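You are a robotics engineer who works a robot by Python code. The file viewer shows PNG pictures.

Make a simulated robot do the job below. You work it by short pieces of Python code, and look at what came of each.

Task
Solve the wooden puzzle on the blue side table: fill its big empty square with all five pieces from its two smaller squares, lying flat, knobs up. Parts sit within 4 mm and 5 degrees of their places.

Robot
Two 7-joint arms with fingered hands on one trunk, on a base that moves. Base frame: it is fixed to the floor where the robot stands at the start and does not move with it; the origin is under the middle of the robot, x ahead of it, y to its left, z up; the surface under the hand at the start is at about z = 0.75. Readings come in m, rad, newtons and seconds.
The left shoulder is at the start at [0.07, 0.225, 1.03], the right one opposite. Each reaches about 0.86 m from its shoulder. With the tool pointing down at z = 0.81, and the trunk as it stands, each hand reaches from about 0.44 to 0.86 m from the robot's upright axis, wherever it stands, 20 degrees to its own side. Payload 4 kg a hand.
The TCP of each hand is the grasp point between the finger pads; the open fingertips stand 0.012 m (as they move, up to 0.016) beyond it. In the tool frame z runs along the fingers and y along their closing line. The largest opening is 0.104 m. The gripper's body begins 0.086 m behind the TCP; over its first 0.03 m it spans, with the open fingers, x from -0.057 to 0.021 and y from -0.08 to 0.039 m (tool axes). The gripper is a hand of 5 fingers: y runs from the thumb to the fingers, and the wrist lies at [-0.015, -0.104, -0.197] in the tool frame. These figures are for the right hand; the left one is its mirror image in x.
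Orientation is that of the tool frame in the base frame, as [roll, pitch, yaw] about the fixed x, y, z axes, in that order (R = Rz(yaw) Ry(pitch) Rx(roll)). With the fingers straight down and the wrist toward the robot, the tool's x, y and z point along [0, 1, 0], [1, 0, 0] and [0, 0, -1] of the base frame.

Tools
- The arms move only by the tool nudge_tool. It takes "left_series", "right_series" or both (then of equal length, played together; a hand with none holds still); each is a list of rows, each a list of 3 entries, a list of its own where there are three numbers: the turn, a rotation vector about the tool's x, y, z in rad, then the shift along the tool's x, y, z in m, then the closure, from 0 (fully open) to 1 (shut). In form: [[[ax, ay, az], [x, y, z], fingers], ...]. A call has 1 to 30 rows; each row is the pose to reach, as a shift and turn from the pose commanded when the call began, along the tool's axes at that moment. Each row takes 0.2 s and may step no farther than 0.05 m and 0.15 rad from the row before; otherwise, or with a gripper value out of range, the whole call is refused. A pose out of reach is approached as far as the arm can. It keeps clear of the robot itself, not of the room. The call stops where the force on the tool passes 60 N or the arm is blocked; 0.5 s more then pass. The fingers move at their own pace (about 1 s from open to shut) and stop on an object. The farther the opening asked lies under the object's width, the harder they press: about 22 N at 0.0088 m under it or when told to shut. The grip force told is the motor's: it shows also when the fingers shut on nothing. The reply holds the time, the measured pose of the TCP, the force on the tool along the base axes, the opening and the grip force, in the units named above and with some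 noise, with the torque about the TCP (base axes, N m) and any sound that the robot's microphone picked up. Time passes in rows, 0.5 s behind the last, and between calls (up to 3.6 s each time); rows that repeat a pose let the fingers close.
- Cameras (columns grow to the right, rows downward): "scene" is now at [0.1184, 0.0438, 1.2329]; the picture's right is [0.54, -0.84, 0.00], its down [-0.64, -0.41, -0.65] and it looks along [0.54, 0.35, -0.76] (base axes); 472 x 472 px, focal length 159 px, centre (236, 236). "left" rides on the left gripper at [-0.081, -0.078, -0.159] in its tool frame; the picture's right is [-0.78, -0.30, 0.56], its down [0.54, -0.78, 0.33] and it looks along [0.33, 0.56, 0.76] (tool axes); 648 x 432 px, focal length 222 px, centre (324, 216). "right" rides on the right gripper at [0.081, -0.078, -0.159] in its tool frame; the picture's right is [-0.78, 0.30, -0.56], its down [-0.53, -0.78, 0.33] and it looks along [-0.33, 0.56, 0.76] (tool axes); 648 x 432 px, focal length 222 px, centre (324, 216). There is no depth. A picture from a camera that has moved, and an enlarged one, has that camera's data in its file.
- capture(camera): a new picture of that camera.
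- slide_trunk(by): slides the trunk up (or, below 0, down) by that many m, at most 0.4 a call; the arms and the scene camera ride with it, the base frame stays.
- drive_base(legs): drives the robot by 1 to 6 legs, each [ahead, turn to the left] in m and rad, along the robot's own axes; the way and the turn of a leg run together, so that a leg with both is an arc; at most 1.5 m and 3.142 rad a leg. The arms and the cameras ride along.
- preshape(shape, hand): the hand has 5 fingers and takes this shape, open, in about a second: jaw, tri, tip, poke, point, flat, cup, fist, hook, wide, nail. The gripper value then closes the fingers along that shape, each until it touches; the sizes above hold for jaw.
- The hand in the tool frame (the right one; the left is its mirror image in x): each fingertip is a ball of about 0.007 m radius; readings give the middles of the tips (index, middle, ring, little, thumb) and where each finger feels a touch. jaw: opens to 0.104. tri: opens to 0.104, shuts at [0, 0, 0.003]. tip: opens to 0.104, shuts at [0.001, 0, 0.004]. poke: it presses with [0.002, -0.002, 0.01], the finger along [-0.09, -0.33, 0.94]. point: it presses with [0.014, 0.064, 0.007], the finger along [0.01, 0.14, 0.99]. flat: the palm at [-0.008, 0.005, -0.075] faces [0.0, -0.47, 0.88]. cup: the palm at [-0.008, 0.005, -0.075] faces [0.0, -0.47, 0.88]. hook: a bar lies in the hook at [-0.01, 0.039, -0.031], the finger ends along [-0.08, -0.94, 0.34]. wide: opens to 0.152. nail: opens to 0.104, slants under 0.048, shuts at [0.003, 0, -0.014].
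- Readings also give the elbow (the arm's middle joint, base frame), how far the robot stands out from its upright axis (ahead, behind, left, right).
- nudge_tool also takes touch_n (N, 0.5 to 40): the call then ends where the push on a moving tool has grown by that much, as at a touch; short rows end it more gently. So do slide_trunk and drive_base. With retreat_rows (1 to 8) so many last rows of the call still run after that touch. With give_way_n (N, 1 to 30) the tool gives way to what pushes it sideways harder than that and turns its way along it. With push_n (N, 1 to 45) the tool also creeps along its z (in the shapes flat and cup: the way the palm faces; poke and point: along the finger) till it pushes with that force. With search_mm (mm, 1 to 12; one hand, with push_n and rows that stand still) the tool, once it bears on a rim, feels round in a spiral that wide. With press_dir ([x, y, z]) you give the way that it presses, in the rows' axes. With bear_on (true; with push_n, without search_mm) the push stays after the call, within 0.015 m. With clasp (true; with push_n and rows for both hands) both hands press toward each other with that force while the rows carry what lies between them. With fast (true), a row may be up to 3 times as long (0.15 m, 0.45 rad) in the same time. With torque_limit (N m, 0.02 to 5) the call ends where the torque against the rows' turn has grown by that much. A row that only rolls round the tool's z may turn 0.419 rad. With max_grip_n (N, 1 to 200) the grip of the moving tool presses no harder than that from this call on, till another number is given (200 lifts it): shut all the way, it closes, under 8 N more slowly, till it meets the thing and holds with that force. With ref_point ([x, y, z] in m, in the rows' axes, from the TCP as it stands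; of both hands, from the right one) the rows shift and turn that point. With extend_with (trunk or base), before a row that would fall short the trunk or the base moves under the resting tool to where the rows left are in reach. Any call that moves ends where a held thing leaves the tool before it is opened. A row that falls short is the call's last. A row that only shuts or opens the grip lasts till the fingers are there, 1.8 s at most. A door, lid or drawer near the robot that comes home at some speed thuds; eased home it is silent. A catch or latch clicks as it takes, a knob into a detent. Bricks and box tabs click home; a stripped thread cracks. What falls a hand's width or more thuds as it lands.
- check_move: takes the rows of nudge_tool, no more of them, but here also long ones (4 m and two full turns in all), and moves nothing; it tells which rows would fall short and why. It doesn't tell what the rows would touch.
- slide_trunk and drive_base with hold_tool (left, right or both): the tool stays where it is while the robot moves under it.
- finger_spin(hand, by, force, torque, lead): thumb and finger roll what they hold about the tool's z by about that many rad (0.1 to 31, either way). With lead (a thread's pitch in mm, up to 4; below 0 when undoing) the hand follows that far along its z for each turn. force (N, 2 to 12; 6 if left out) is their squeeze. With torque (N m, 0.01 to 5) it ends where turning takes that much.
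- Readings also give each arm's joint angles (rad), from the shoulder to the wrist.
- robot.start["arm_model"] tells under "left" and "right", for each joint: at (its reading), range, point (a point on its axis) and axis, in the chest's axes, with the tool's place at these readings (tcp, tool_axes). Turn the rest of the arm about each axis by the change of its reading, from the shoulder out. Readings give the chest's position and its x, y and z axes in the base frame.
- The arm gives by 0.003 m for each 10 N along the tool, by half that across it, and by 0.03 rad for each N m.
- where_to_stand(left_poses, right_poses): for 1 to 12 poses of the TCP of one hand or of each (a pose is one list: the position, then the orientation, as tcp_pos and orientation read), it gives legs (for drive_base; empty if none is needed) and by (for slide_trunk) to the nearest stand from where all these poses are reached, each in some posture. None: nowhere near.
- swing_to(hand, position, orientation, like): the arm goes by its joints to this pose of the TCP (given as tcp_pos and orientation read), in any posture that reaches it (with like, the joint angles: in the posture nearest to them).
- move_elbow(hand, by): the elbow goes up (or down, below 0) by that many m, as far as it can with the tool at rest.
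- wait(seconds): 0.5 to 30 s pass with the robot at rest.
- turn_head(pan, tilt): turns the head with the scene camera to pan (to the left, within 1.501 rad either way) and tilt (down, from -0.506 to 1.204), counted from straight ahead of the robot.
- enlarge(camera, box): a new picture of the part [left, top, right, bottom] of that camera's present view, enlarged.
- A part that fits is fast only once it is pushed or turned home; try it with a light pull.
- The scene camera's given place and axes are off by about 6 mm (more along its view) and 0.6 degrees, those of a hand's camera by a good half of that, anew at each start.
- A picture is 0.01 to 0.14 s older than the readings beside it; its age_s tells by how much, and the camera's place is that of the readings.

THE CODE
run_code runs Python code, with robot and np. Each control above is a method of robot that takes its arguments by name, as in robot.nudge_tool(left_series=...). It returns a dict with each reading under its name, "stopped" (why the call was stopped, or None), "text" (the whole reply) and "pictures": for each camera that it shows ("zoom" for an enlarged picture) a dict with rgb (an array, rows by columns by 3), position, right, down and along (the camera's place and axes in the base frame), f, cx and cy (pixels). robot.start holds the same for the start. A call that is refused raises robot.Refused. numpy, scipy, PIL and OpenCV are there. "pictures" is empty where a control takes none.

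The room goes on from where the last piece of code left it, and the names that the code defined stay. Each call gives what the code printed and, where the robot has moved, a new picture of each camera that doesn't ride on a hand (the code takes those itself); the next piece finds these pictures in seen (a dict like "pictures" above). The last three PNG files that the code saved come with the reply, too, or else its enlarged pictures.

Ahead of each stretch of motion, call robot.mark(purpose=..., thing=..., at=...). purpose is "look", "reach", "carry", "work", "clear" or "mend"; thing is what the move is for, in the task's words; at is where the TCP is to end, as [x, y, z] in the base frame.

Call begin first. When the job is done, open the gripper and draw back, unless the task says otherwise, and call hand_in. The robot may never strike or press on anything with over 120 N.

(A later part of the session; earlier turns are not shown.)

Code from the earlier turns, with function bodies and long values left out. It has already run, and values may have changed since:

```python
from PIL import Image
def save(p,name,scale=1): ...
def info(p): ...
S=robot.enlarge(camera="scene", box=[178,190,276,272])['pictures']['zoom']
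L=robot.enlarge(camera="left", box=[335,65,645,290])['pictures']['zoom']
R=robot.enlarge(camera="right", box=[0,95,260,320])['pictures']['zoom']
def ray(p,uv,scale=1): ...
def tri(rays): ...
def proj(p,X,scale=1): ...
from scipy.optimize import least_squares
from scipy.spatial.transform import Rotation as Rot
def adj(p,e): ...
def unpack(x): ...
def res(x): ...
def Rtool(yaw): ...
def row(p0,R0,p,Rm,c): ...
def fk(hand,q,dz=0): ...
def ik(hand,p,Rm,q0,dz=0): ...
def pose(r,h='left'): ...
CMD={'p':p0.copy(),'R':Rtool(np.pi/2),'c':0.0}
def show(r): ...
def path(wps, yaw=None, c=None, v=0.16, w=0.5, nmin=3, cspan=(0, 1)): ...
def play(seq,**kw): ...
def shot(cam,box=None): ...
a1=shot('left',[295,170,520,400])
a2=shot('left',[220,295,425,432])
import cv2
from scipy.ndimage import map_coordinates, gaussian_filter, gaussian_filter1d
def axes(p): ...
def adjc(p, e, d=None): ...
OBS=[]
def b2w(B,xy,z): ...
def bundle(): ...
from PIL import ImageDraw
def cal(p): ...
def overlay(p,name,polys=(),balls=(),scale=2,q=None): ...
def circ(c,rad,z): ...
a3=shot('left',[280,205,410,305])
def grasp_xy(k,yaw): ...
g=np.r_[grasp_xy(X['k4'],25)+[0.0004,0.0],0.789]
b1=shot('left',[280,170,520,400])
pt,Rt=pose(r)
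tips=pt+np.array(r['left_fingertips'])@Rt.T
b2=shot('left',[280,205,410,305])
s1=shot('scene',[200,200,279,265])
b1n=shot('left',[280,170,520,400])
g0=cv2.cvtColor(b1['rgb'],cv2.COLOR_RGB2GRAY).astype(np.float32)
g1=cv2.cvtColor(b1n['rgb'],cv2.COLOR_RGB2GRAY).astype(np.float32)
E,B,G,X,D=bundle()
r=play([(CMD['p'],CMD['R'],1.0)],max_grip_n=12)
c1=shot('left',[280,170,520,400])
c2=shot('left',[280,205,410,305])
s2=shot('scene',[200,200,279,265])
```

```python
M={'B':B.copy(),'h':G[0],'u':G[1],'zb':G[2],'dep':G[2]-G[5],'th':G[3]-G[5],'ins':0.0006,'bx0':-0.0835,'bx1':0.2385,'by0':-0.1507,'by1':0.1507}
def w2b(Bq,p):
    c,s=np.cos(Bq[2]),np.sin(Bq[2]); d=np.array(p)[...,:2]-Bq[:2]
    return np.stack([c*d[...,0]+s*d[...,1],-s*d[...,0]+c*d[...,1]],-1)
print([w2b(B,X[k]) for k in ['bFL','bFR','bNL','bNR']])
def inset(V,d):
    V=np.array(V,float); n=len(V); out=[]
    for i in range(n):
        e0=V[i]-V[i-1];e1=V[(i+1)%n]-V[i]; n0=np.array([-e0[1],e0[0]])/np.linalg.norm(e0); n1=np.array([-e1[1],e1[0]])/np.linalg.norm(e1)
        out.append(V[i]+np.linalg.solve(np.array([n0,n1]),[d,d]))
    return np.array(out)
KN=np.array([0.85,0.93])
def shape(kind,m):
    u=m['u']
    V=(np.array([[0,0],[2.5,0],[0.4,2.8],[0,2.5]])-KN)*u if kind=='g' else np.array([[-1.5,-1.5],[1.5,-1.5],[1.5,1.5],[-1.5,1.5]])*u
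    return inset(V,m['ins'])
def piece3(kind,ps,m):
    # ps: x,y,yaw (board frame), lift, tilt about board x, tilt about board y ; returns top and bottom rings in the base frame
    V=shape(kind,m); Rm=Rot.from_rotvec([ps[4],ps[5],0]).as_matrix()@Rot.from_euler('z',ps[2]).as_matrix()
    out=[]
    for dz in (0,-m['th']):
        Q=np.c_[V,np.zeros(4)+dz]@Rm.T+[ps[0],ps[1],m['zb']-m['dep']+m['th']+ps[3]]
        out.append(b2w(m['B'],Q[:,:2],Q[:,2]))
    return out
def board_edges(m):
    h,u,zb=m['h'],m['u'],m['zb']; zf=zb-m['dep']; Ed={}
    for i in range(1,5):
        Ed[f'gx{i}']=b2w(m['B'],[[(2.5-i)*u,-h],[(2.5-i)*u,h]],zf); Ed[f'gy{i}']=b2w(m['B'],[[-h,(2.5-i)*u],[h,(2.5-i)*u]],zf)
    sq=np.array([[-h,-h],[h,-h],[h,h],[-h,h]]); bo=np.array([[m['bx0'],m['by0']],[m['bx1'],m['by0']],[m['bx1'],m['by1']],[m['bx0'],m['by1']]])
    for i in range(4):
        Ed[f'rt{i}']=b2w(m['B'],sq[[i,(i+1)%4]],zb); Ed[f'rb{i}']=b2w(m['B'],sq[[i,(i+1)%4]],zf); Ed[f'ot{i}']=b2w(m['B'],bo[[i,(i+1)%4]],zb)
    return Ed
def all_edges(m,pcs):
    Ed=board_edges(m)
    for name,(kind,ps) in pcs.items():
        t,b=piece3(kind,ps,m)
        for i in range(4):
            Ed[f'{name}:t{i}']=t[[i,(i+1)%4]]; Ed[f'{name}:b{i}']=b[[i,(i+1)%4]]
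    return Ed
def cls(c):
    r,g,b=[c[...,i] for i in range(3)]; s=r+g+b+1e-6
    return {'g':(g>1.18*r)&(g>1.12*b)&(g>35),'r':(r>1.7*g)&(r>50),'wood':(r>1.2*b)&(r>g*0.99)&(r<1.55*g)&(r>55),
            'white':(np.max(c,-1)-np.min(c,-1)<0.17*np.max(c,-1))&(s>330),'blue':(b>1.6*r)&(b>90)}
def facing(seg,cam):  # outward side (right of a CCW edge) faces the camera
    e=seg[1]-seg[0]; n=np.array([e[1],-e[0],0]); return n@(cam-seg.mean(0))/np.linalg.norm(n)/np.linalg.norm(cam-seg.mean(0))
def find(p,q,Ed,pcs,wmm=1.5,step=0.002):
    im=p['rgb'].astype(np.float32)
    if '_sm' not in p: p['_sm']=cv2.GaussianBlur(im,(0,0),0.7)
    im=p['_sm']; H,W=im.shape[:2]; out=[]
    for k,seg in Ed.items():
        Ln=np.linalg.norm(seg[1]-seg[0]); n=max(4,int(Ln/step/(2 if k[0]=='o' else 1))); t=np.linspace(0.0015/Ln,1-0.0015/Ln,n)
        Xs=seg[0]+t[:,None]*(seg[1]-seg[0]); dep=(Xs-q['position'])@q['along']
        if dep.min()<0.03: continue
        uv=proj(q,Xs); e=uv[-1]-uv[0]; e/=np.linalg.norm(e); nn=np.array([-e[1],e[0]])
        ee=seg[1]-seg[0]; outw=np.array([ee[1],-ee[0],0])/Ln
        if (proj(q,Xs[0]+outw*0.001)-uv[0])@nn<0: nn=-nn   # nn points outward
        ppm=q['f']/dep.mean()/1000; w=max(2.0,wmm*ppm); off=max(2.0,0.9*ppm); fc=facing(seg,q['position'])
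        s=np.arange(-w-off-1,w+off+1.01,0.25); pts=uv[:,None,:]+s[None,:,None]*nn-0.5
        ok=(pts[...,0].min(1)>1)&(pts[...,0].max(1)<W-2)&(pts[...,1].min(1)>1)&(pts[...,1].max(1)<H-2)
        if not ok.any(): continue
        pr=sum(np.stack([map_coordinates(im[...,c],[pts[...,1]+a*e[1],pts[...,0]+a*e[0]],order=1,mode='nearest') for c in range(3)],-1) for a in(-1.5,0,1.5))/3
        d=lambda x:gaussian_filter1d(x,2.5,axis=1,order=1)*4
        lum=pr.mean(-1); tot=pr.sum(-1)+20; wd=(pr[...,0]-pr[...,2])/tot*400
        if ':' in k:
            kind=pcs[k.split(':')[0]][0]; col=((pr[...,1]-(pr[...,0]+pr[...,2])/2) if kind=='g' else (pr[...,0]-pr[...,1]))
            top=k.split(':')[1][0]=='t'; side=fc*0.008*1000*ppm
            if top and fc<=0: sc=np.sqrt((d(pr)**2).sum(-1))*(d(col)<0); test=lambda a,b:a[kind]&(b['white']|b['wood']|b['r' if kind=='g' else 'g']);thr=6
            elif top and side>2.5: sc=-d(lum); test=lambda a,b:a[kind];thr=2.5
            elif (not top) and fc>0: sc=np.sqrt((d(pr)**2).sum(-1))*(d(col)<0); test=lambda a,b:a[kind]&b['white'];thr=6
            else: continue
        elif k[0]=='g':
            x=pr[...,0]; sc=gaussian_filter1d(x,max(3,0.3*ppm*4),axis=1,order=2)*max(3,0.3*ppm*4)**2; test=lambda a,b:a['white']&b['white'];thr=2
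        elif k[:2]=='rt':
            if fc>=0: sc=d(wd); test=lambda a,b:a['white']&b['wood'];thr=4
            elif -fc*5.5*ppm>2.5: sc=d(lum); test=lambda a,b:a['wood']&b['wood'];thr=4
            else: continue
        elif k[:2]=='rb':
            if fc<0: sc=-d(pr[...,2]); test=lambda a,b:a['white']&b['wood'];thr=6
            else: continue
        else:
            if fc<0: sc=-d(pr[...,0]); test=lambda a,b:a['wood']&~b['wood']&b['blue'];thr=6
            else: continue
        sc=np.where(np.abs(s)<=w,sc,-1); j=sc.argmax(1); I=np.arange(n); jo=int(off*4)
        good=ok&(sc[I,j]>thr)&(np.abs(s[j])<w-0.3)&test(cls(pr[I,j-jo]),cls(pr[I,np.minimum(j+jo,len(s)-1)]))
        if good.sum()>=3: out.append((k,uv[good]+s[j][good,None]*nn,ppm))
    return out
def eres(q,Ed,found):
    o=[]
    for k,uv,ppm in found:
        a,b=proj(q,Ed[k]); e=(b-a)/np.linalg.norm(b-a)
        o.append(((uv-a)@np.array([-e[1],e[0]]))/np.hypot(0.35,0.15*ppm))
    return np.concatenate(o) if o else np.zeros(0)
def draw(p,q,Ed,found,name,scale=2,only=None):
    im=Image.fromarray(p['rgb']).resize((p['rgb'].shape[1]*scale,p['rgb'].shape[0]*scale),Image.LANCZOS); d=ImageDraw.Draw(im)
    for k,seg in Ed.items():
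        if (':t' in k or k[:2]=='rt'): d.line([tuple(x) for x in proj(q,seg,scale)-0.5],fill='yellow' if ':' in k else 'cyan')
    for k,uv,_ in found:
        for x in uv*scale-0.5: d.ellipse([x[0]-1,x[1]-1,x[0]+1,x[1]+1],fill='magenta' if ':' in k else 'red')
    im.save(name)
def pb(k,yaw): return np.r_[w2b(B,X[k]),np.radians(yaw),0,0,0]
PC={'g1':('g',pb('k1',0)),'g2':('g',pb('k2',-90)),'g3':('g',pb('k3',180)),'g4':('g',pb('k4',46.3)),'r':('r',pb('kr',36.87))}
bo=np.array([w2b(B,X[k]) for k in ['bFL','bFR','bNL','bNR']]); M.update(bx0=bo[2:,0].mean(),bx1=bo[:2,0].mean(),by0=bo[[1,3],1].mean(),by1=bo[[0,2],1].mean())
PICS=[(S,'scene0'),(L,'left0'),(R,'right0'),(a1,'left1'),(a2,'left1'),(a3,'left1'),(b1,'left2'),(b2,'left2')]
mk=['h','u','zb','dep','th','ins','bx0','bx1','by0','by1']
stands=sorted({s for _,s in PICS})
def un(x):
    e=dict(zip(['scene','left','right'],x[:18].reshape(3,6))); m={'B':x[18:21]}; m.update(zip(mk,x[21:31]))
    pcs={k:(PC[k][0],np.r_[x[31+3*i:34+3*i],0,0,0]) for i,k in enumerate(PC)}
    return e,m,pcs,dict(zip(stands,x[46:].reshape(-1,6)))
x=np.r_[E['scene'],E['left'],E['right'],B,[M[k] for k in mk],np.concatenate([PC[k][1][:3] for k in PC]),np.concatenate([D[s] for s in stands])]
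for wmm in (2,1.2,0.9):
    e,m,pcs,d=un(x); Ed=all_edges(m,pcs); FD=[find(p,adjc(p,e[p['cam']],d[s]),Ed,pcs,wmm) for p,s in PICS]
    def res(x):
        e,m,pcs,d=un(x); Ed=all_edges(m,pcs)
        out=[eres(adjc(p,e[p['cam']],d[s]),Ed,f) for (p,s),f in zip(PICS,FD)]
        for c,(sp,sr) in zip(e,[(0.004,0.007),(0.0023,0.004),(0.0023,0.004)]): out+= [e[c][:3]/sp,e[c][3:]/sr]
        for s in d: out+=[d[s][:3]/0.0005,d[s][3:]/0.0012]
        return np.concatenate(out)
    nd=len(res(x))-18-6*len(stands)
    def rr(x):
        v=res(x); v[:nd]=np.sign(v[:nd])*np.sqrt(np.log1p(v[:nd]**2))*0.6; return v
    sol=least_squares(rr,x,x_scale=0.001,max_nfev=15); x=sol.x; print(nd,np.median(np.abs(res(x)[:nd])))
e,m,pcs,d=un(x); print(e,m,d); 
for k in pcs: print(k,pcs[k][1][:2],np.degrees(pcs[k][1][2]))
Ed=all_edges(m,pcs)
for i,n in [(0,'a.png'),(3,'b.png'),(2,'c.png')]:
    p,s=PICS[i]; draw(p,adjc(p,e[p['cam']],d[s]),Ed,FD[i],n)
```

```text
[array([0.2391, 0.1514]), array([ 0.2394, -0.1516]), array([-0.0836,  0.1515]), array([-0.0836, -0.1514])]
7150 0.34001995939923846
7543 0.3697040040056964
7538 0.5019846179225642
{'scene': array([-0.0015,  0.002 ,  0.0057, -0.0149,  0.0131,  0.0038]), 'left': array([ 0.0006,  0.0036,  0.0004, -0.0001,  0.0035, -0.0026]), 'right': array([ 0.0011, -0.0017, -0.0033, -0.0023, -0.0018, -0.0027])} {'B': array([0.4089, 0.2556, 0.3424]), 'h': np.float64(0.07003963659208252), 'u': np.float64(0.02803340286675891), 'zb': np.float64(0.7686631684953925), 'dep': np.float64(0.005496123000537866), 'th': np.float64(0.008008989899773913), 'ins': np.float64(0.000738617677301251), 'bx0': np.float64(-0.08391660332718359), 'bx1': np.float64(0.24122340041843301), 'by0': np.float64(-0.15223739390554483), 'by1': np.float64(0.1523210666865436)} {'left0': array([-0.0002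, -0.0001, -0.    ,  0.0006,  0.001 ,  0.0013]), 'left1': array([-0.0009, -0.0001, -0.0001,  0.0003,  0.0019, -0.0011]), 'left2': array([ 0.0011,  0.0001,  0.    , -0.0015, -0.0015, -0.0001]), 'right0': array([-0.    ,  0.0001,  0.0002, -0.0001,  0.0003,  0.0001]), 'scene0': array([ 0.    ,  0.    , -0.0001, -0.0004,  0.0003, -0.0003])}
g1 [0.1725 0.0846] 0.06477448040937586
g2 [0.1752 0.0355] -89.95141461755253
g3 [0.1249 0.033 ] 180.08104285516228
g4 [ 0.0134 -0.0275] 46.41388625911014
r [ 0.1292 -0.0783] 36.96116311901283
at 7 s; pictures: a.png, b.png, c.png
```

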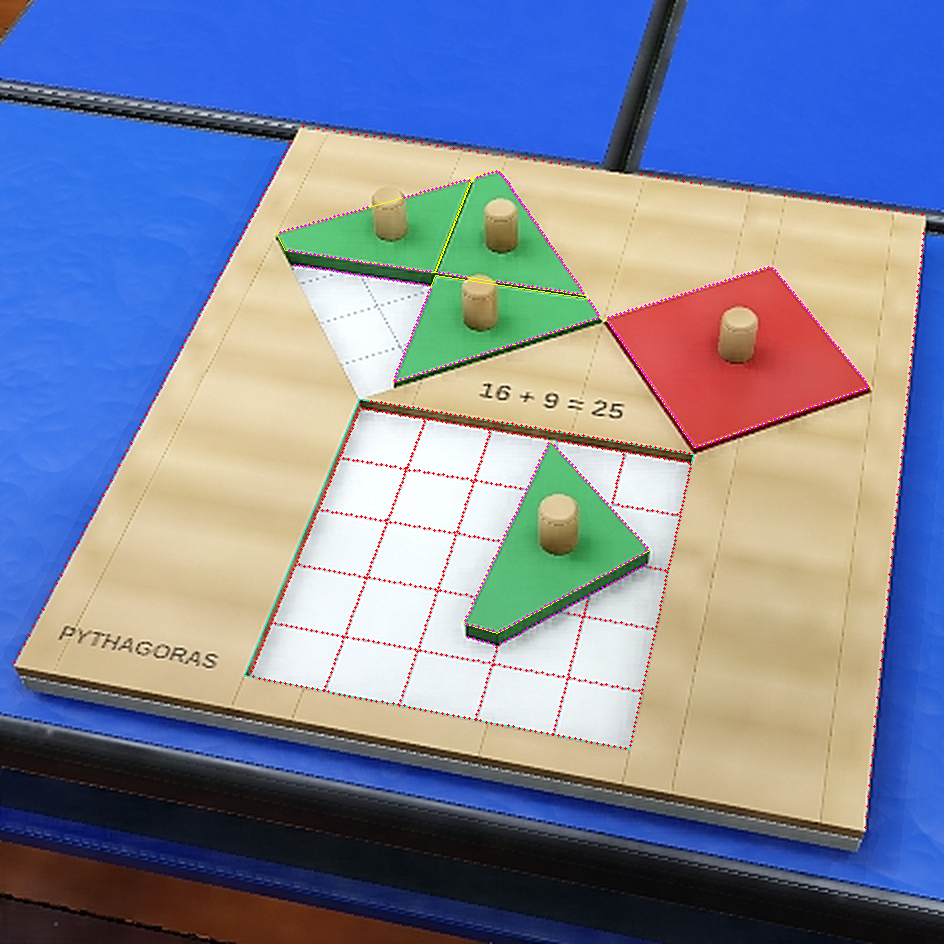

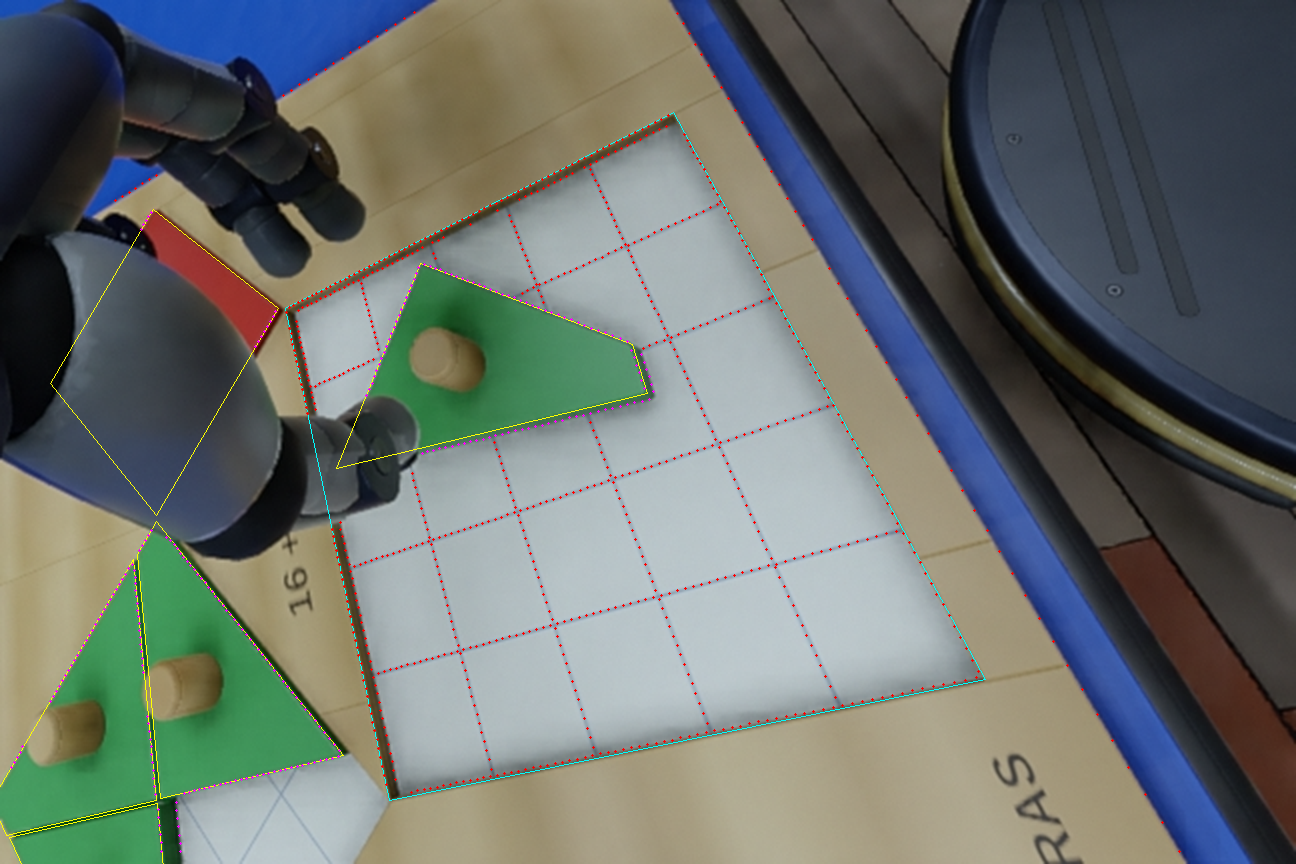

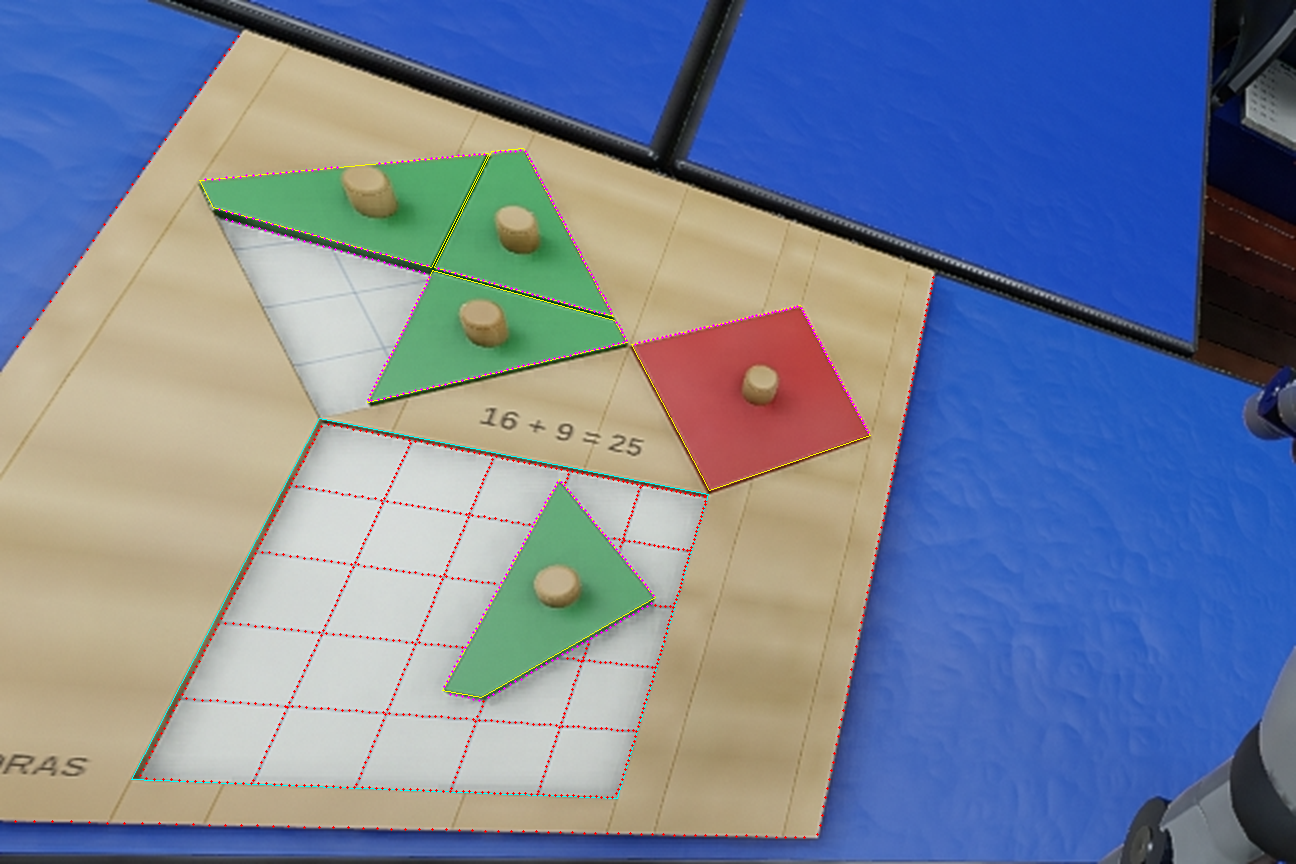

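```python
def gn(fres,nd,x,it=5,h=1e-6):
    for _ in range(it):
        r0=fres(x); J=np.stack([(fres(x+h*v)-r0)/h for v in np.eye(len(x))],1)
        w=np.ones(len(r0)); w[:nd]=0.3/(1+(r0[:nd]/1.2)**2)
        Hh=J.T@(J*w[:,None]); x=x-np.linalg.solve(Hh,J.T@(w*r0))
    return x,np.sqrt(np.diag(np.linalg.inv(Hh)))
for wmm in (1.2,1.0):
    e,m,pcs,d=un(x); Ed=all_edges(m,pcs); FD=[find(p,adjc(p,e[p['cam']],d[s]),Ed,pcs,wmm) for p,s in PICS]
    nd=len(res(x))-18-6*len(stands); x,sd=gn(res,nd,x); print(nd,np.median(np.abs(res(x)[:nd])))
E,M,PC,D=un(x); B=M['B']; print(E,M,D,sd[18:31])
for k in PC: print(k,PC[k][1][:2],np.degrees(PC[k][1][2]))
def measure(pics,fit,held=None,ws=(3,2,1.2,0.9),out=None,tilt=0.03,lift=0.002,skip=()):
    # pics: list of pictures taken now; each camera's pose is fitted to the board; fit: names of pieces to fit
    cs=sorted({p['cam'] for p in pics}); n0=6*len(cs)
    x=np.concatenate([np.zeros(n0)]+[PC[k][1] for k in fit]); xi=x.copy()
    def un(x):
        pcs={k:v for k,v in PC.items() if k not in skip}
        for i,k in enumerate(fit): pcs[k]=(PC[k][0],x[n0+6*i:n0+6*i+6])
        return dict(zip(cs,x[:n0].reshape(-1,6))),pcs
    sp=np.concatenate([np.tile([0.0012]*3+[0.002]*3,len(cs))]+[[0.01,0.01,0.2]+([lift,tilt,tilt] if k==held else [1e-6]*3) for k in fit])
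    base=[cal(p) for p in pics]
    def cam(b,dd):
        q=dict(b); Rm=Rot.from_rotvec(dd[3:]).as_matrix(); q['position']=b['position']+dd[:3]
        for a in('right','down','along'): q[a]=Rm@b[a]
        return q
    for w in ws:
        d,pcs=un(x); Ed=all_edges(M,pcs); FD=[find(p,cam(b,d[p['cam']]),Ed,pcs,w) for p,b in zip(pics,base)]
        def res(x):
            d,pcs=un(x); Ed=all_edges(M,pcs)
            return np.concatenate([eres(cam(b,d[b['cam']]),Ed,f) for b,f in zip(base,FD)]+[(x-xi)/sp])
        nd=len(res(x))-len(x); x,sd=gn(res,nd,x,it=4)
    d,pcs=un(x); Ed=all_edges(M,pcs)
    print('n',nd,'med',np.median(np.abs(res(x)[:nd])).round(2),{k:(v*1000).round(1) for k,v in d.items()})
    for i,k in enumerate(fit):
        ps=pcs[k][1]; s=sd[n0+6*i:n0+6*i+6]; PC[k]=(PC[k][0],ps.copy())
        print(k,'xy mm',(ps[:2]*1000).round(2),'yaw',np.degrees(ps[2]).round(2),'lift',(ps[3]*1000).round(2),'tilt',np.degrees(ps[4:]).round(2),'sd',(s[[0,1,3]]*1000).round(2),np.degrees(s[[2,4,5]]).round(2),'pts',[sum(len(u) for kk,u,_ in f if kk.startswith(k+':')) for f in FD])
    if out:
        for p,b,f,n in zip(pics,base,FD,out):
            if n: draw(p,cam(b,d[p['cam']]),Ed,f,n)
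    return d
def views(lbox=(250,160,520,400),sbox=(190,196,272,272),rbox=(20,120,220,315)):
    return [shot('left',list(lbox)),shot('scene',list(sbox)),shot('right',list(rbox))]
V=views()+[c2]
d=measure(V,['g4'],held='g4',out=['a.png','b.png','c.png'])
def target(yawdeg,gap=None):
    # board-frame origin of a green piece whose right-angle corner sits in a corner with this gap to both walls
    a=np.radians(yawdeg); Rm=np.array([[np.cos(a),-np.sin(a)],[np.sin(a),np.cos(a)]]); gap=M['ins'] if gap is None else gap
    return Rm@(KN*M['u']-M['h']+gap-M['ins'])
for y in (0,90,180,270): print(y,target(y),b2w(B,target(y),0))
print(b2w(B,PC['g4'][1][:2],0),CMD['p'])
```

```text
7543 0.4147709696041506
7540 0.520088289694929
{'scene': array([-0.0014,  0.002 ,  0.0057, -0.015 ,  0.0131,  0.0038]), 'left': array([ 0.0006,  0.0035,  0.0005, -0.0002,  0.0036, -0.0025]), 'right': array([ 0.0012, -0.0017, -0.0033, -0.0024, -0.0018, -0.0027])} {'B': array([0.4089, 0.2555, 0.3424]), 'h': np.float64(0.07003338396276872), 'u': np.float64(0.02803148517007529), 'zb': np.float64(0.7686981294709737), 'dep': np.float64(0.005498687150780653), 'th': np.float64(0.008025447115441696), 'ins': np.float64(0.0007392801135231752), 'bx0': np.float64(-0.08391820474715188), 'bx1': np.float64(0.24123525044626407), 'by0': np.float64(-0.15223399057637949), 'by1': np.float64(0.1523101882996629)} {'left0': array([-0.0002, -0.0001, -0.    ,  0.0005,  0.001 ,  0.0013]), 'left1': array([-0.0009, -0.0001, -0.0001,  0.0003,  0.0018, -0.0011]), 'left2': array([ 0.0011,  0.0001,  0.0001, -0.0014, -0.0015, -0.0002]), 'right0': array([-0.    ,  0.0001,  0.0002, -0.0001,  0.0003,  0.0001]), 'scene0': array([ 0.    ,  0.    , -0.0001, -0.0004,  0.0003, -0.0003])} [0.0009 0.0008 0.0026 0.0002 0.0001 0.002  0.     0.0001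 0.     0.0003 0.0008 0.0005 0.0005]
g1 [0.1725 0.0846] 0.06574056236730687
g2 [0.1751 0.0355] -89.95328534821655
g3 [0.1249 0.033 ] 180.0834934809112
g4 [ 0.0134 -0.0275] 46.420441426546255
r [ 0.1292 -0.0783] 36.952475305133646
n 3175 med 0.55 {'left': array([ 0.4, -0.3,  0.2, -1.3, -1.6,  0.1]), 'right': array([ 0.2, -0.1,  0.4, -0.2,  0.8,  0.1]), 'scene': array([-0. ,  0. ,  0.2, -0.7,  0.3, -0.5])}
g4 xy mm [ 13.34 -26.22] yaw 47.36 lift 0.22 tilt [ 1.21 -0.06] sd [0.07 0.05 0.12] [0.09 0.34 0.19] pts [88, 134, 45, 84]
0 [-0.0462 -0.044 ] [0.3801 0.1986 0.    ]
90 [ 0.044  -0.0462] [0.4658 0.2268 0.    ]
180 [0.0462 0.044 ] [0.4377 0.3125 0.    ]
270 [-0.044   0.0462] [0.352  0.2843 0.    ]
[0.4303 0.2353 0.    ] [0.429  0.2352 0.789 ]
at 7 s; pictures: a.png, b.png, c.png
```

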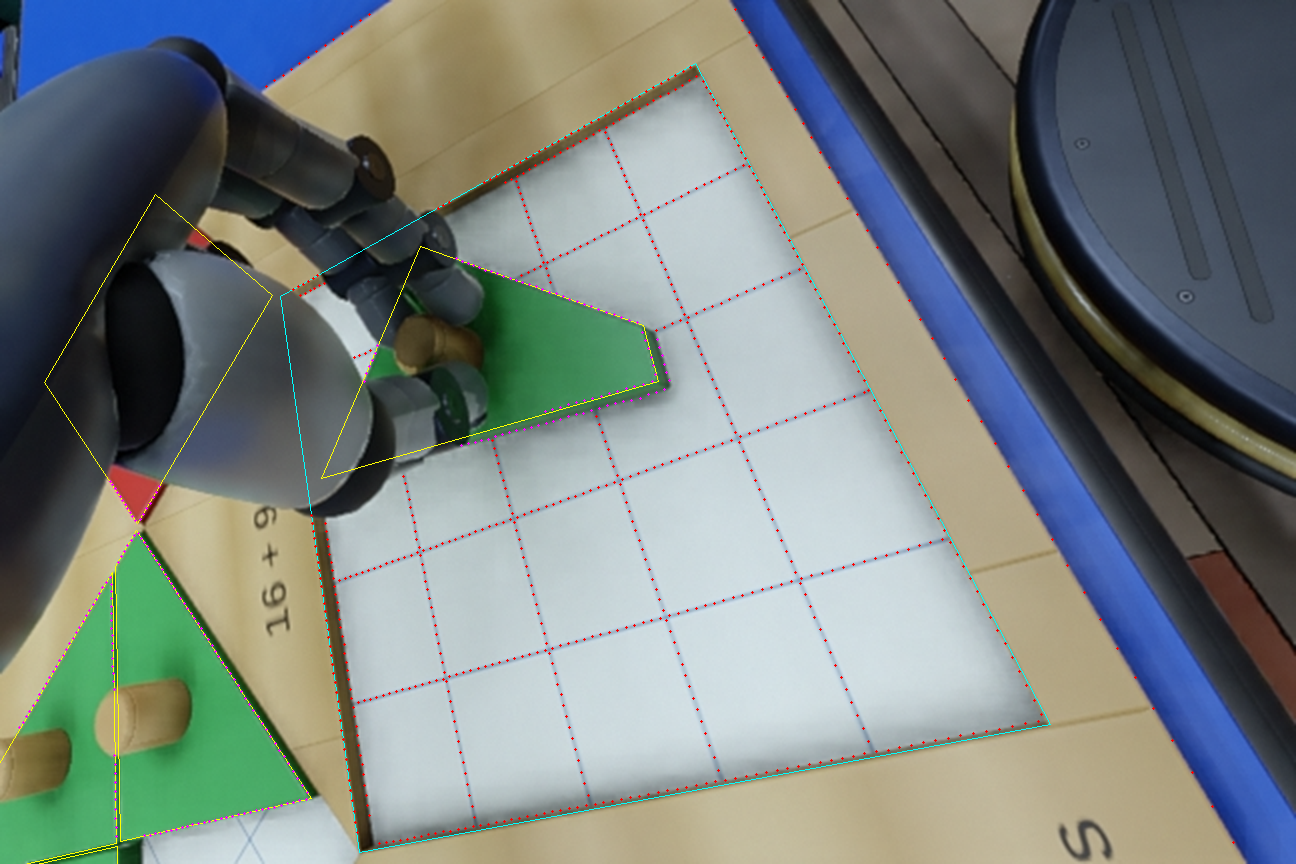

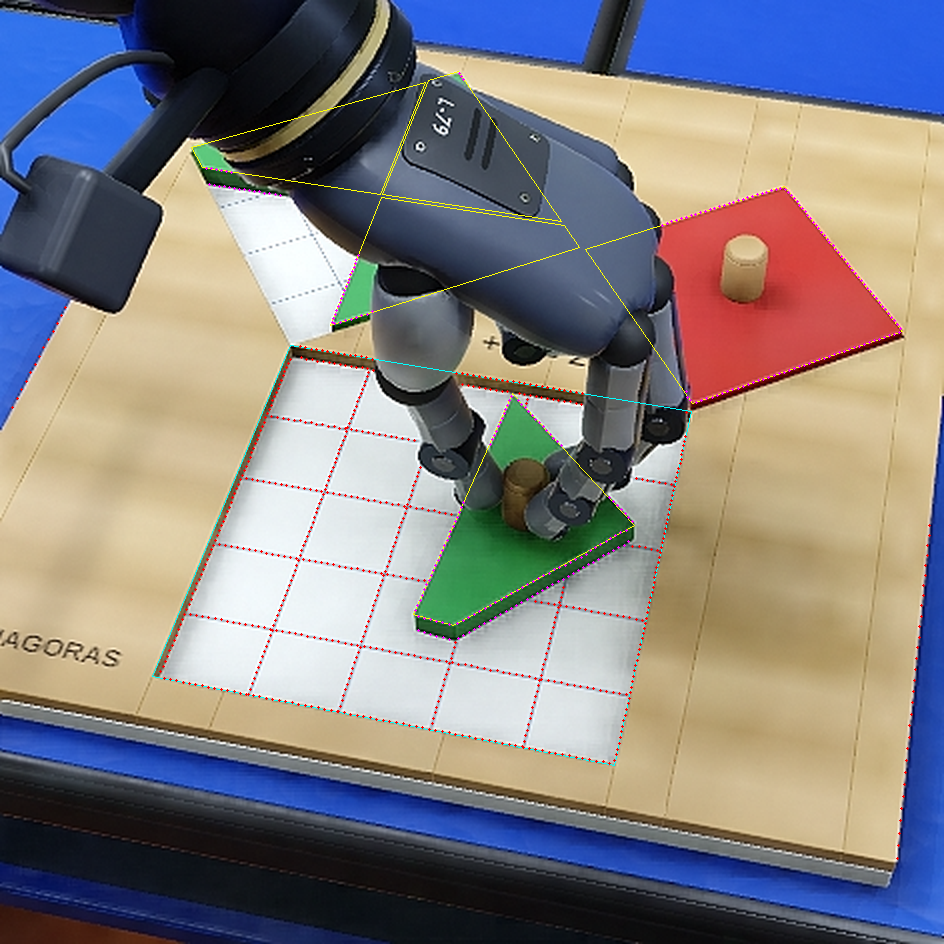

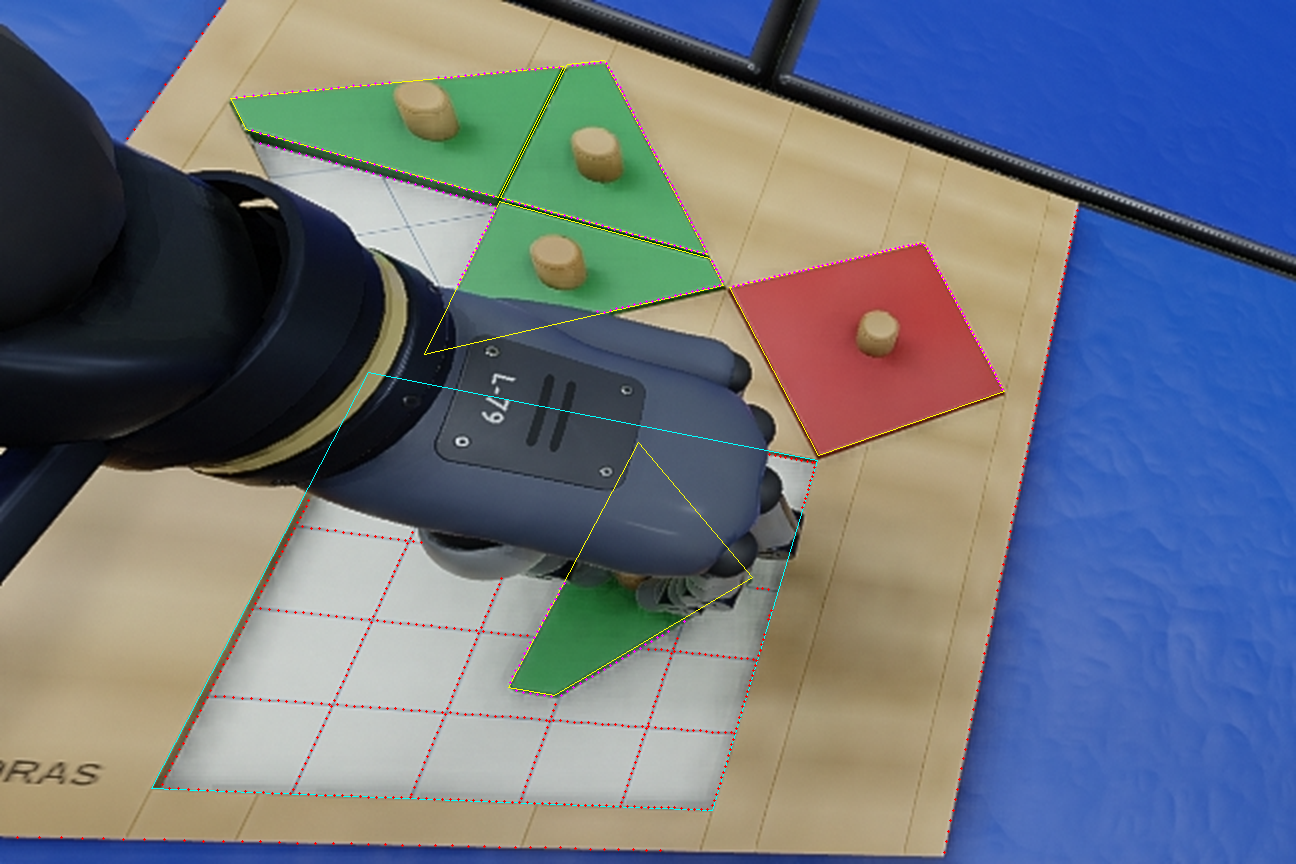

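```python
def ss(t,a,b):
    u=np.clip((t-a)/(b-a),0,1); return u*u*(3-2*u)
def hop(p1,R1,ztop,n,up=0.3,h=(0.17,0.9),down=0.7,c=None,cspan=(0,1)):
    p0_,R0_,c0=CMD['p'],CMD['R'],CMD['c']; rv=Rot.from_matrix(R0_.T@R1).as_rotvec(); c=c0 if c is None else c; out=[]
    for i in range(1,n+1):
        t=i/n; u=ss(t,*h); p=p0_+(np.array(p1)-p0_)*u
        p[2]=p0_[2]+(ztop-p0_[2])*ss(t,0,up)+(p1[2]-ztop)*ss(t,down,1)
        out.append((p,R0_@Rot.from_rotvec(rv*u).as_matrix(),c0+(c-c0)*ss(t,*cspan)))
    return out
def Rpiece(ps): return Rot.from_euler('z',B[2]).as_matrix()@Rot.from_rotvec([ps[4],ps[5],0]).as_matrix()@Rot.from_euler('z',ps[2]).as_matrix()
def Ppiece(ps): return b2w(B,ps[:2],M['zb']-M['dep']+M['th']+ps[3])
def tcp_for(name,xy,yawdeg,lift,level=0.0):
    # commanded pose that takes the held piece from its measured pose to the given one
    ps=PC[name][1]; g=np.r_[xy,np.radians(yawdeg),lift,0,0]
    dz=Rot.from_euler('z',g[2]-ps[2]).as_matrix()
    tb=Rot.from_euler('z',B[2]).as_matrix()@np.r_[ps[4:],0]
    dR=dz@Rot.from_rotvec(-level*tb).as_matrix()
    return Ppiece(g)+dR@(CMD['p']-Ppiece(ps)),dR@CMD['R'],g
ZG=CMD['p'][2]
p1,R1,g=tcp_for('g4',target(90,0.0018),90,0.011); print(p1,Rot.from_matrix(R1).as_euler('xyz',degrees=True))
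robot.mark(purpose="carry",thing="loose green piece",at=[float(p1[0]),float(p1[1]),float(ZG)])
seq=hop(p1,R1,ZG+0.016,12)
r=play(seq); show(r)
g[4:]=Rot.from_euler('z',g[2]-PC['g4'][1][2]).as_matrix()[:2,:2]@PC['g4'][1][4:]
PC['g4']=('g',g)
V=views()+[shot('left',[280,205,410,305])]
d=measure(V,['g4'],held='g4',out=['a.png','b.png',None,'c.png']); print(target(90))
```

```text
[0.4636 0.2264 0.7998] [180.       0.      67.6418]
stopped None
  t 10.3
  left_tcp_pos [0.4627, 0.2264, 0.7997]
  left_orientation [-3.14, -0.006, 1.179]
  left_wrist_force [-0.4, -0.1, -0.9]
  left_moment [-0.02, 0.03, -0.04]
  left_grip_width 0.0068
  left_gripper_force 8.5
  left_shape tri
  left_fingertips [[-0.0093, 0.0081, 0.004], [0.0087, 0.0117, 0.0038], [0.0256, -0.0035, -0.0663], [0.0371, -0.0046, -0.0712], [-0.0005, -0.0107, 0.0028]]
  left_touch [[-0.0056, 0.0048, 0.004], [0.0056, 0.0076, 0.0036], None, None, [0.0012, -0.0058, 0.0023]]
  left_joint angles [-0.822, 2.094, 0.572, 2.265, 1.03, -0.661, 1.037]
  left_elbow [0.2092, 0.5058, 1.1371]
  chest position [-0.0, -0.0006, 1.028]
n 3044 med 0.52 {'left': array([ 1.3,  1.1,  0.5, -1.3,  2.4, -1.2]), 'right': array([ 0.2,  0.5,  0.5, -1.2,  0.5,  0.4]), 'scene': array([ 0.1,  0.2,  0.2, -1. ,  0.3, -0.5])}
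g4 xy mm [ 44.88 -43.83] yaw 94.01 lift 10.93 tilt [0.78 2.88] sd [0.15 0.06 0.27] [0.11 0.42 0.29] pts [70, 94, 33, 95]
[ 0.044  -0.0462]
at 10 s; pictures: scene, a.png, b.png, c.png
```

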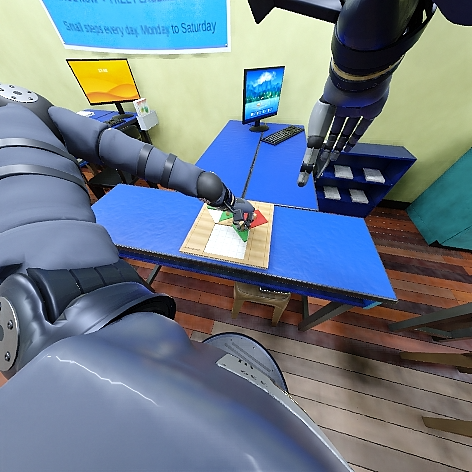

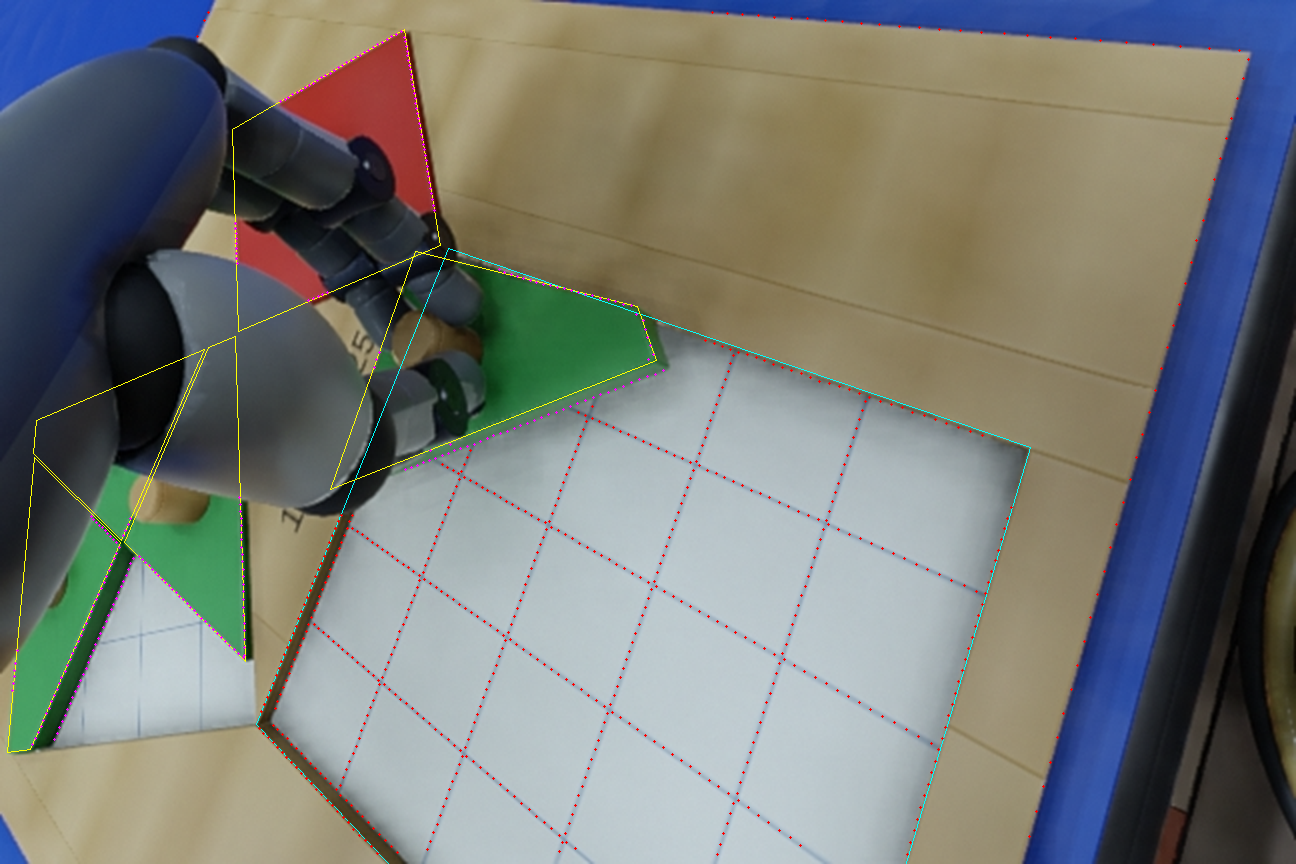

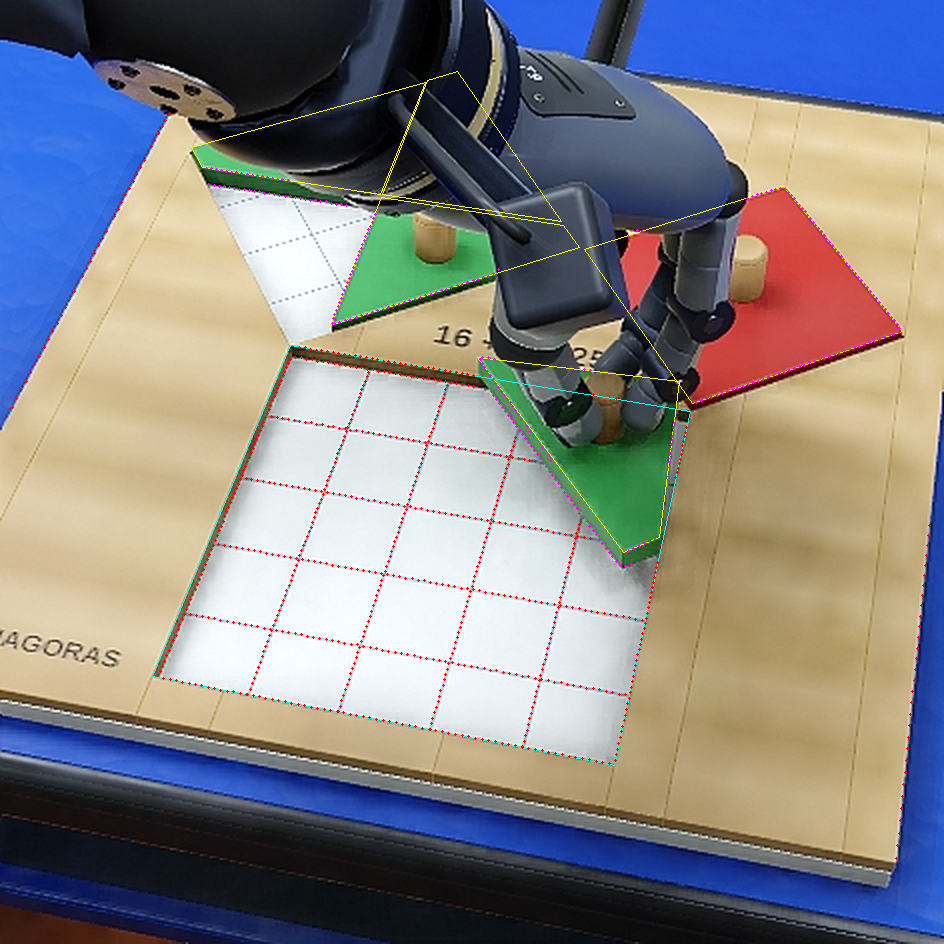

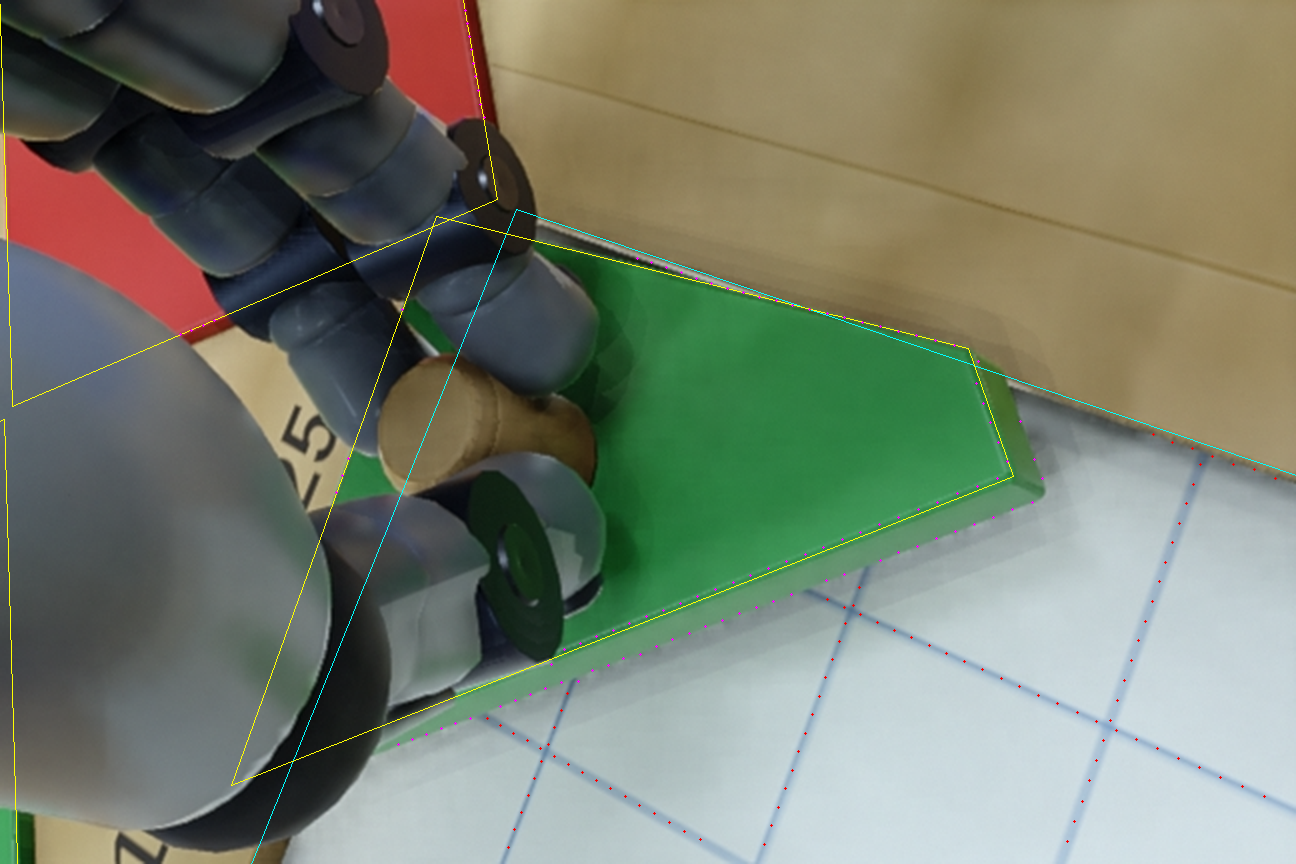

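```python
V2=views()+[shot('left',[280,205,410,305])]
print(V2[0]['age_s'],np.abs(V2[3]['rgb'].astype(int)-V[3]['rgb']).mean())
d=measure(V2,['g4'],held='g4',tilt=0.06,lift=0.003,ws=(1.5,1,0.9))
t,b=piece3('g',PC['g4'][1],M); print(np.c_[w2b(B,b),b[:,2]-(M['zb']-M['dep'])]*1000)
save(V2[3],'a.png',2); save(shot('scene',[215,205,262,250]),'b.png',2); save(shot('right',[90,170,200,280]),'c.png',2)
```

```text
0.105 4.129123561575979
n 3038 med 0.56 {'left': array([ 1.2,  1.1,  0.5, -1.4,  2.3, -1.2]), 'right': array([ 0.1,  0.5,  0.5, -1.3,  0.3,  0.4]), 'scene': array([ 0.1,  0.2,  0.2, -0.9,  0.3, -0.5])}
g4 xy mm [ 45.14 -43.88] yaw 94.02 lift 10.34 tilt [1.75 3.71] sd [0.15 0.07 0.31] [0.12 0.41 0.35] pts [68, 91, 35, 94]
[[ 71.4265 -64.8552   7.9714]
 [ 66.7436   2.8024  10.3431]
 [ -5.6559 -60.0145  13.1194]
 [  2.766  -69.7584  12.2753]]
at 10 s; pictures: a.png, b.png, c.png
```

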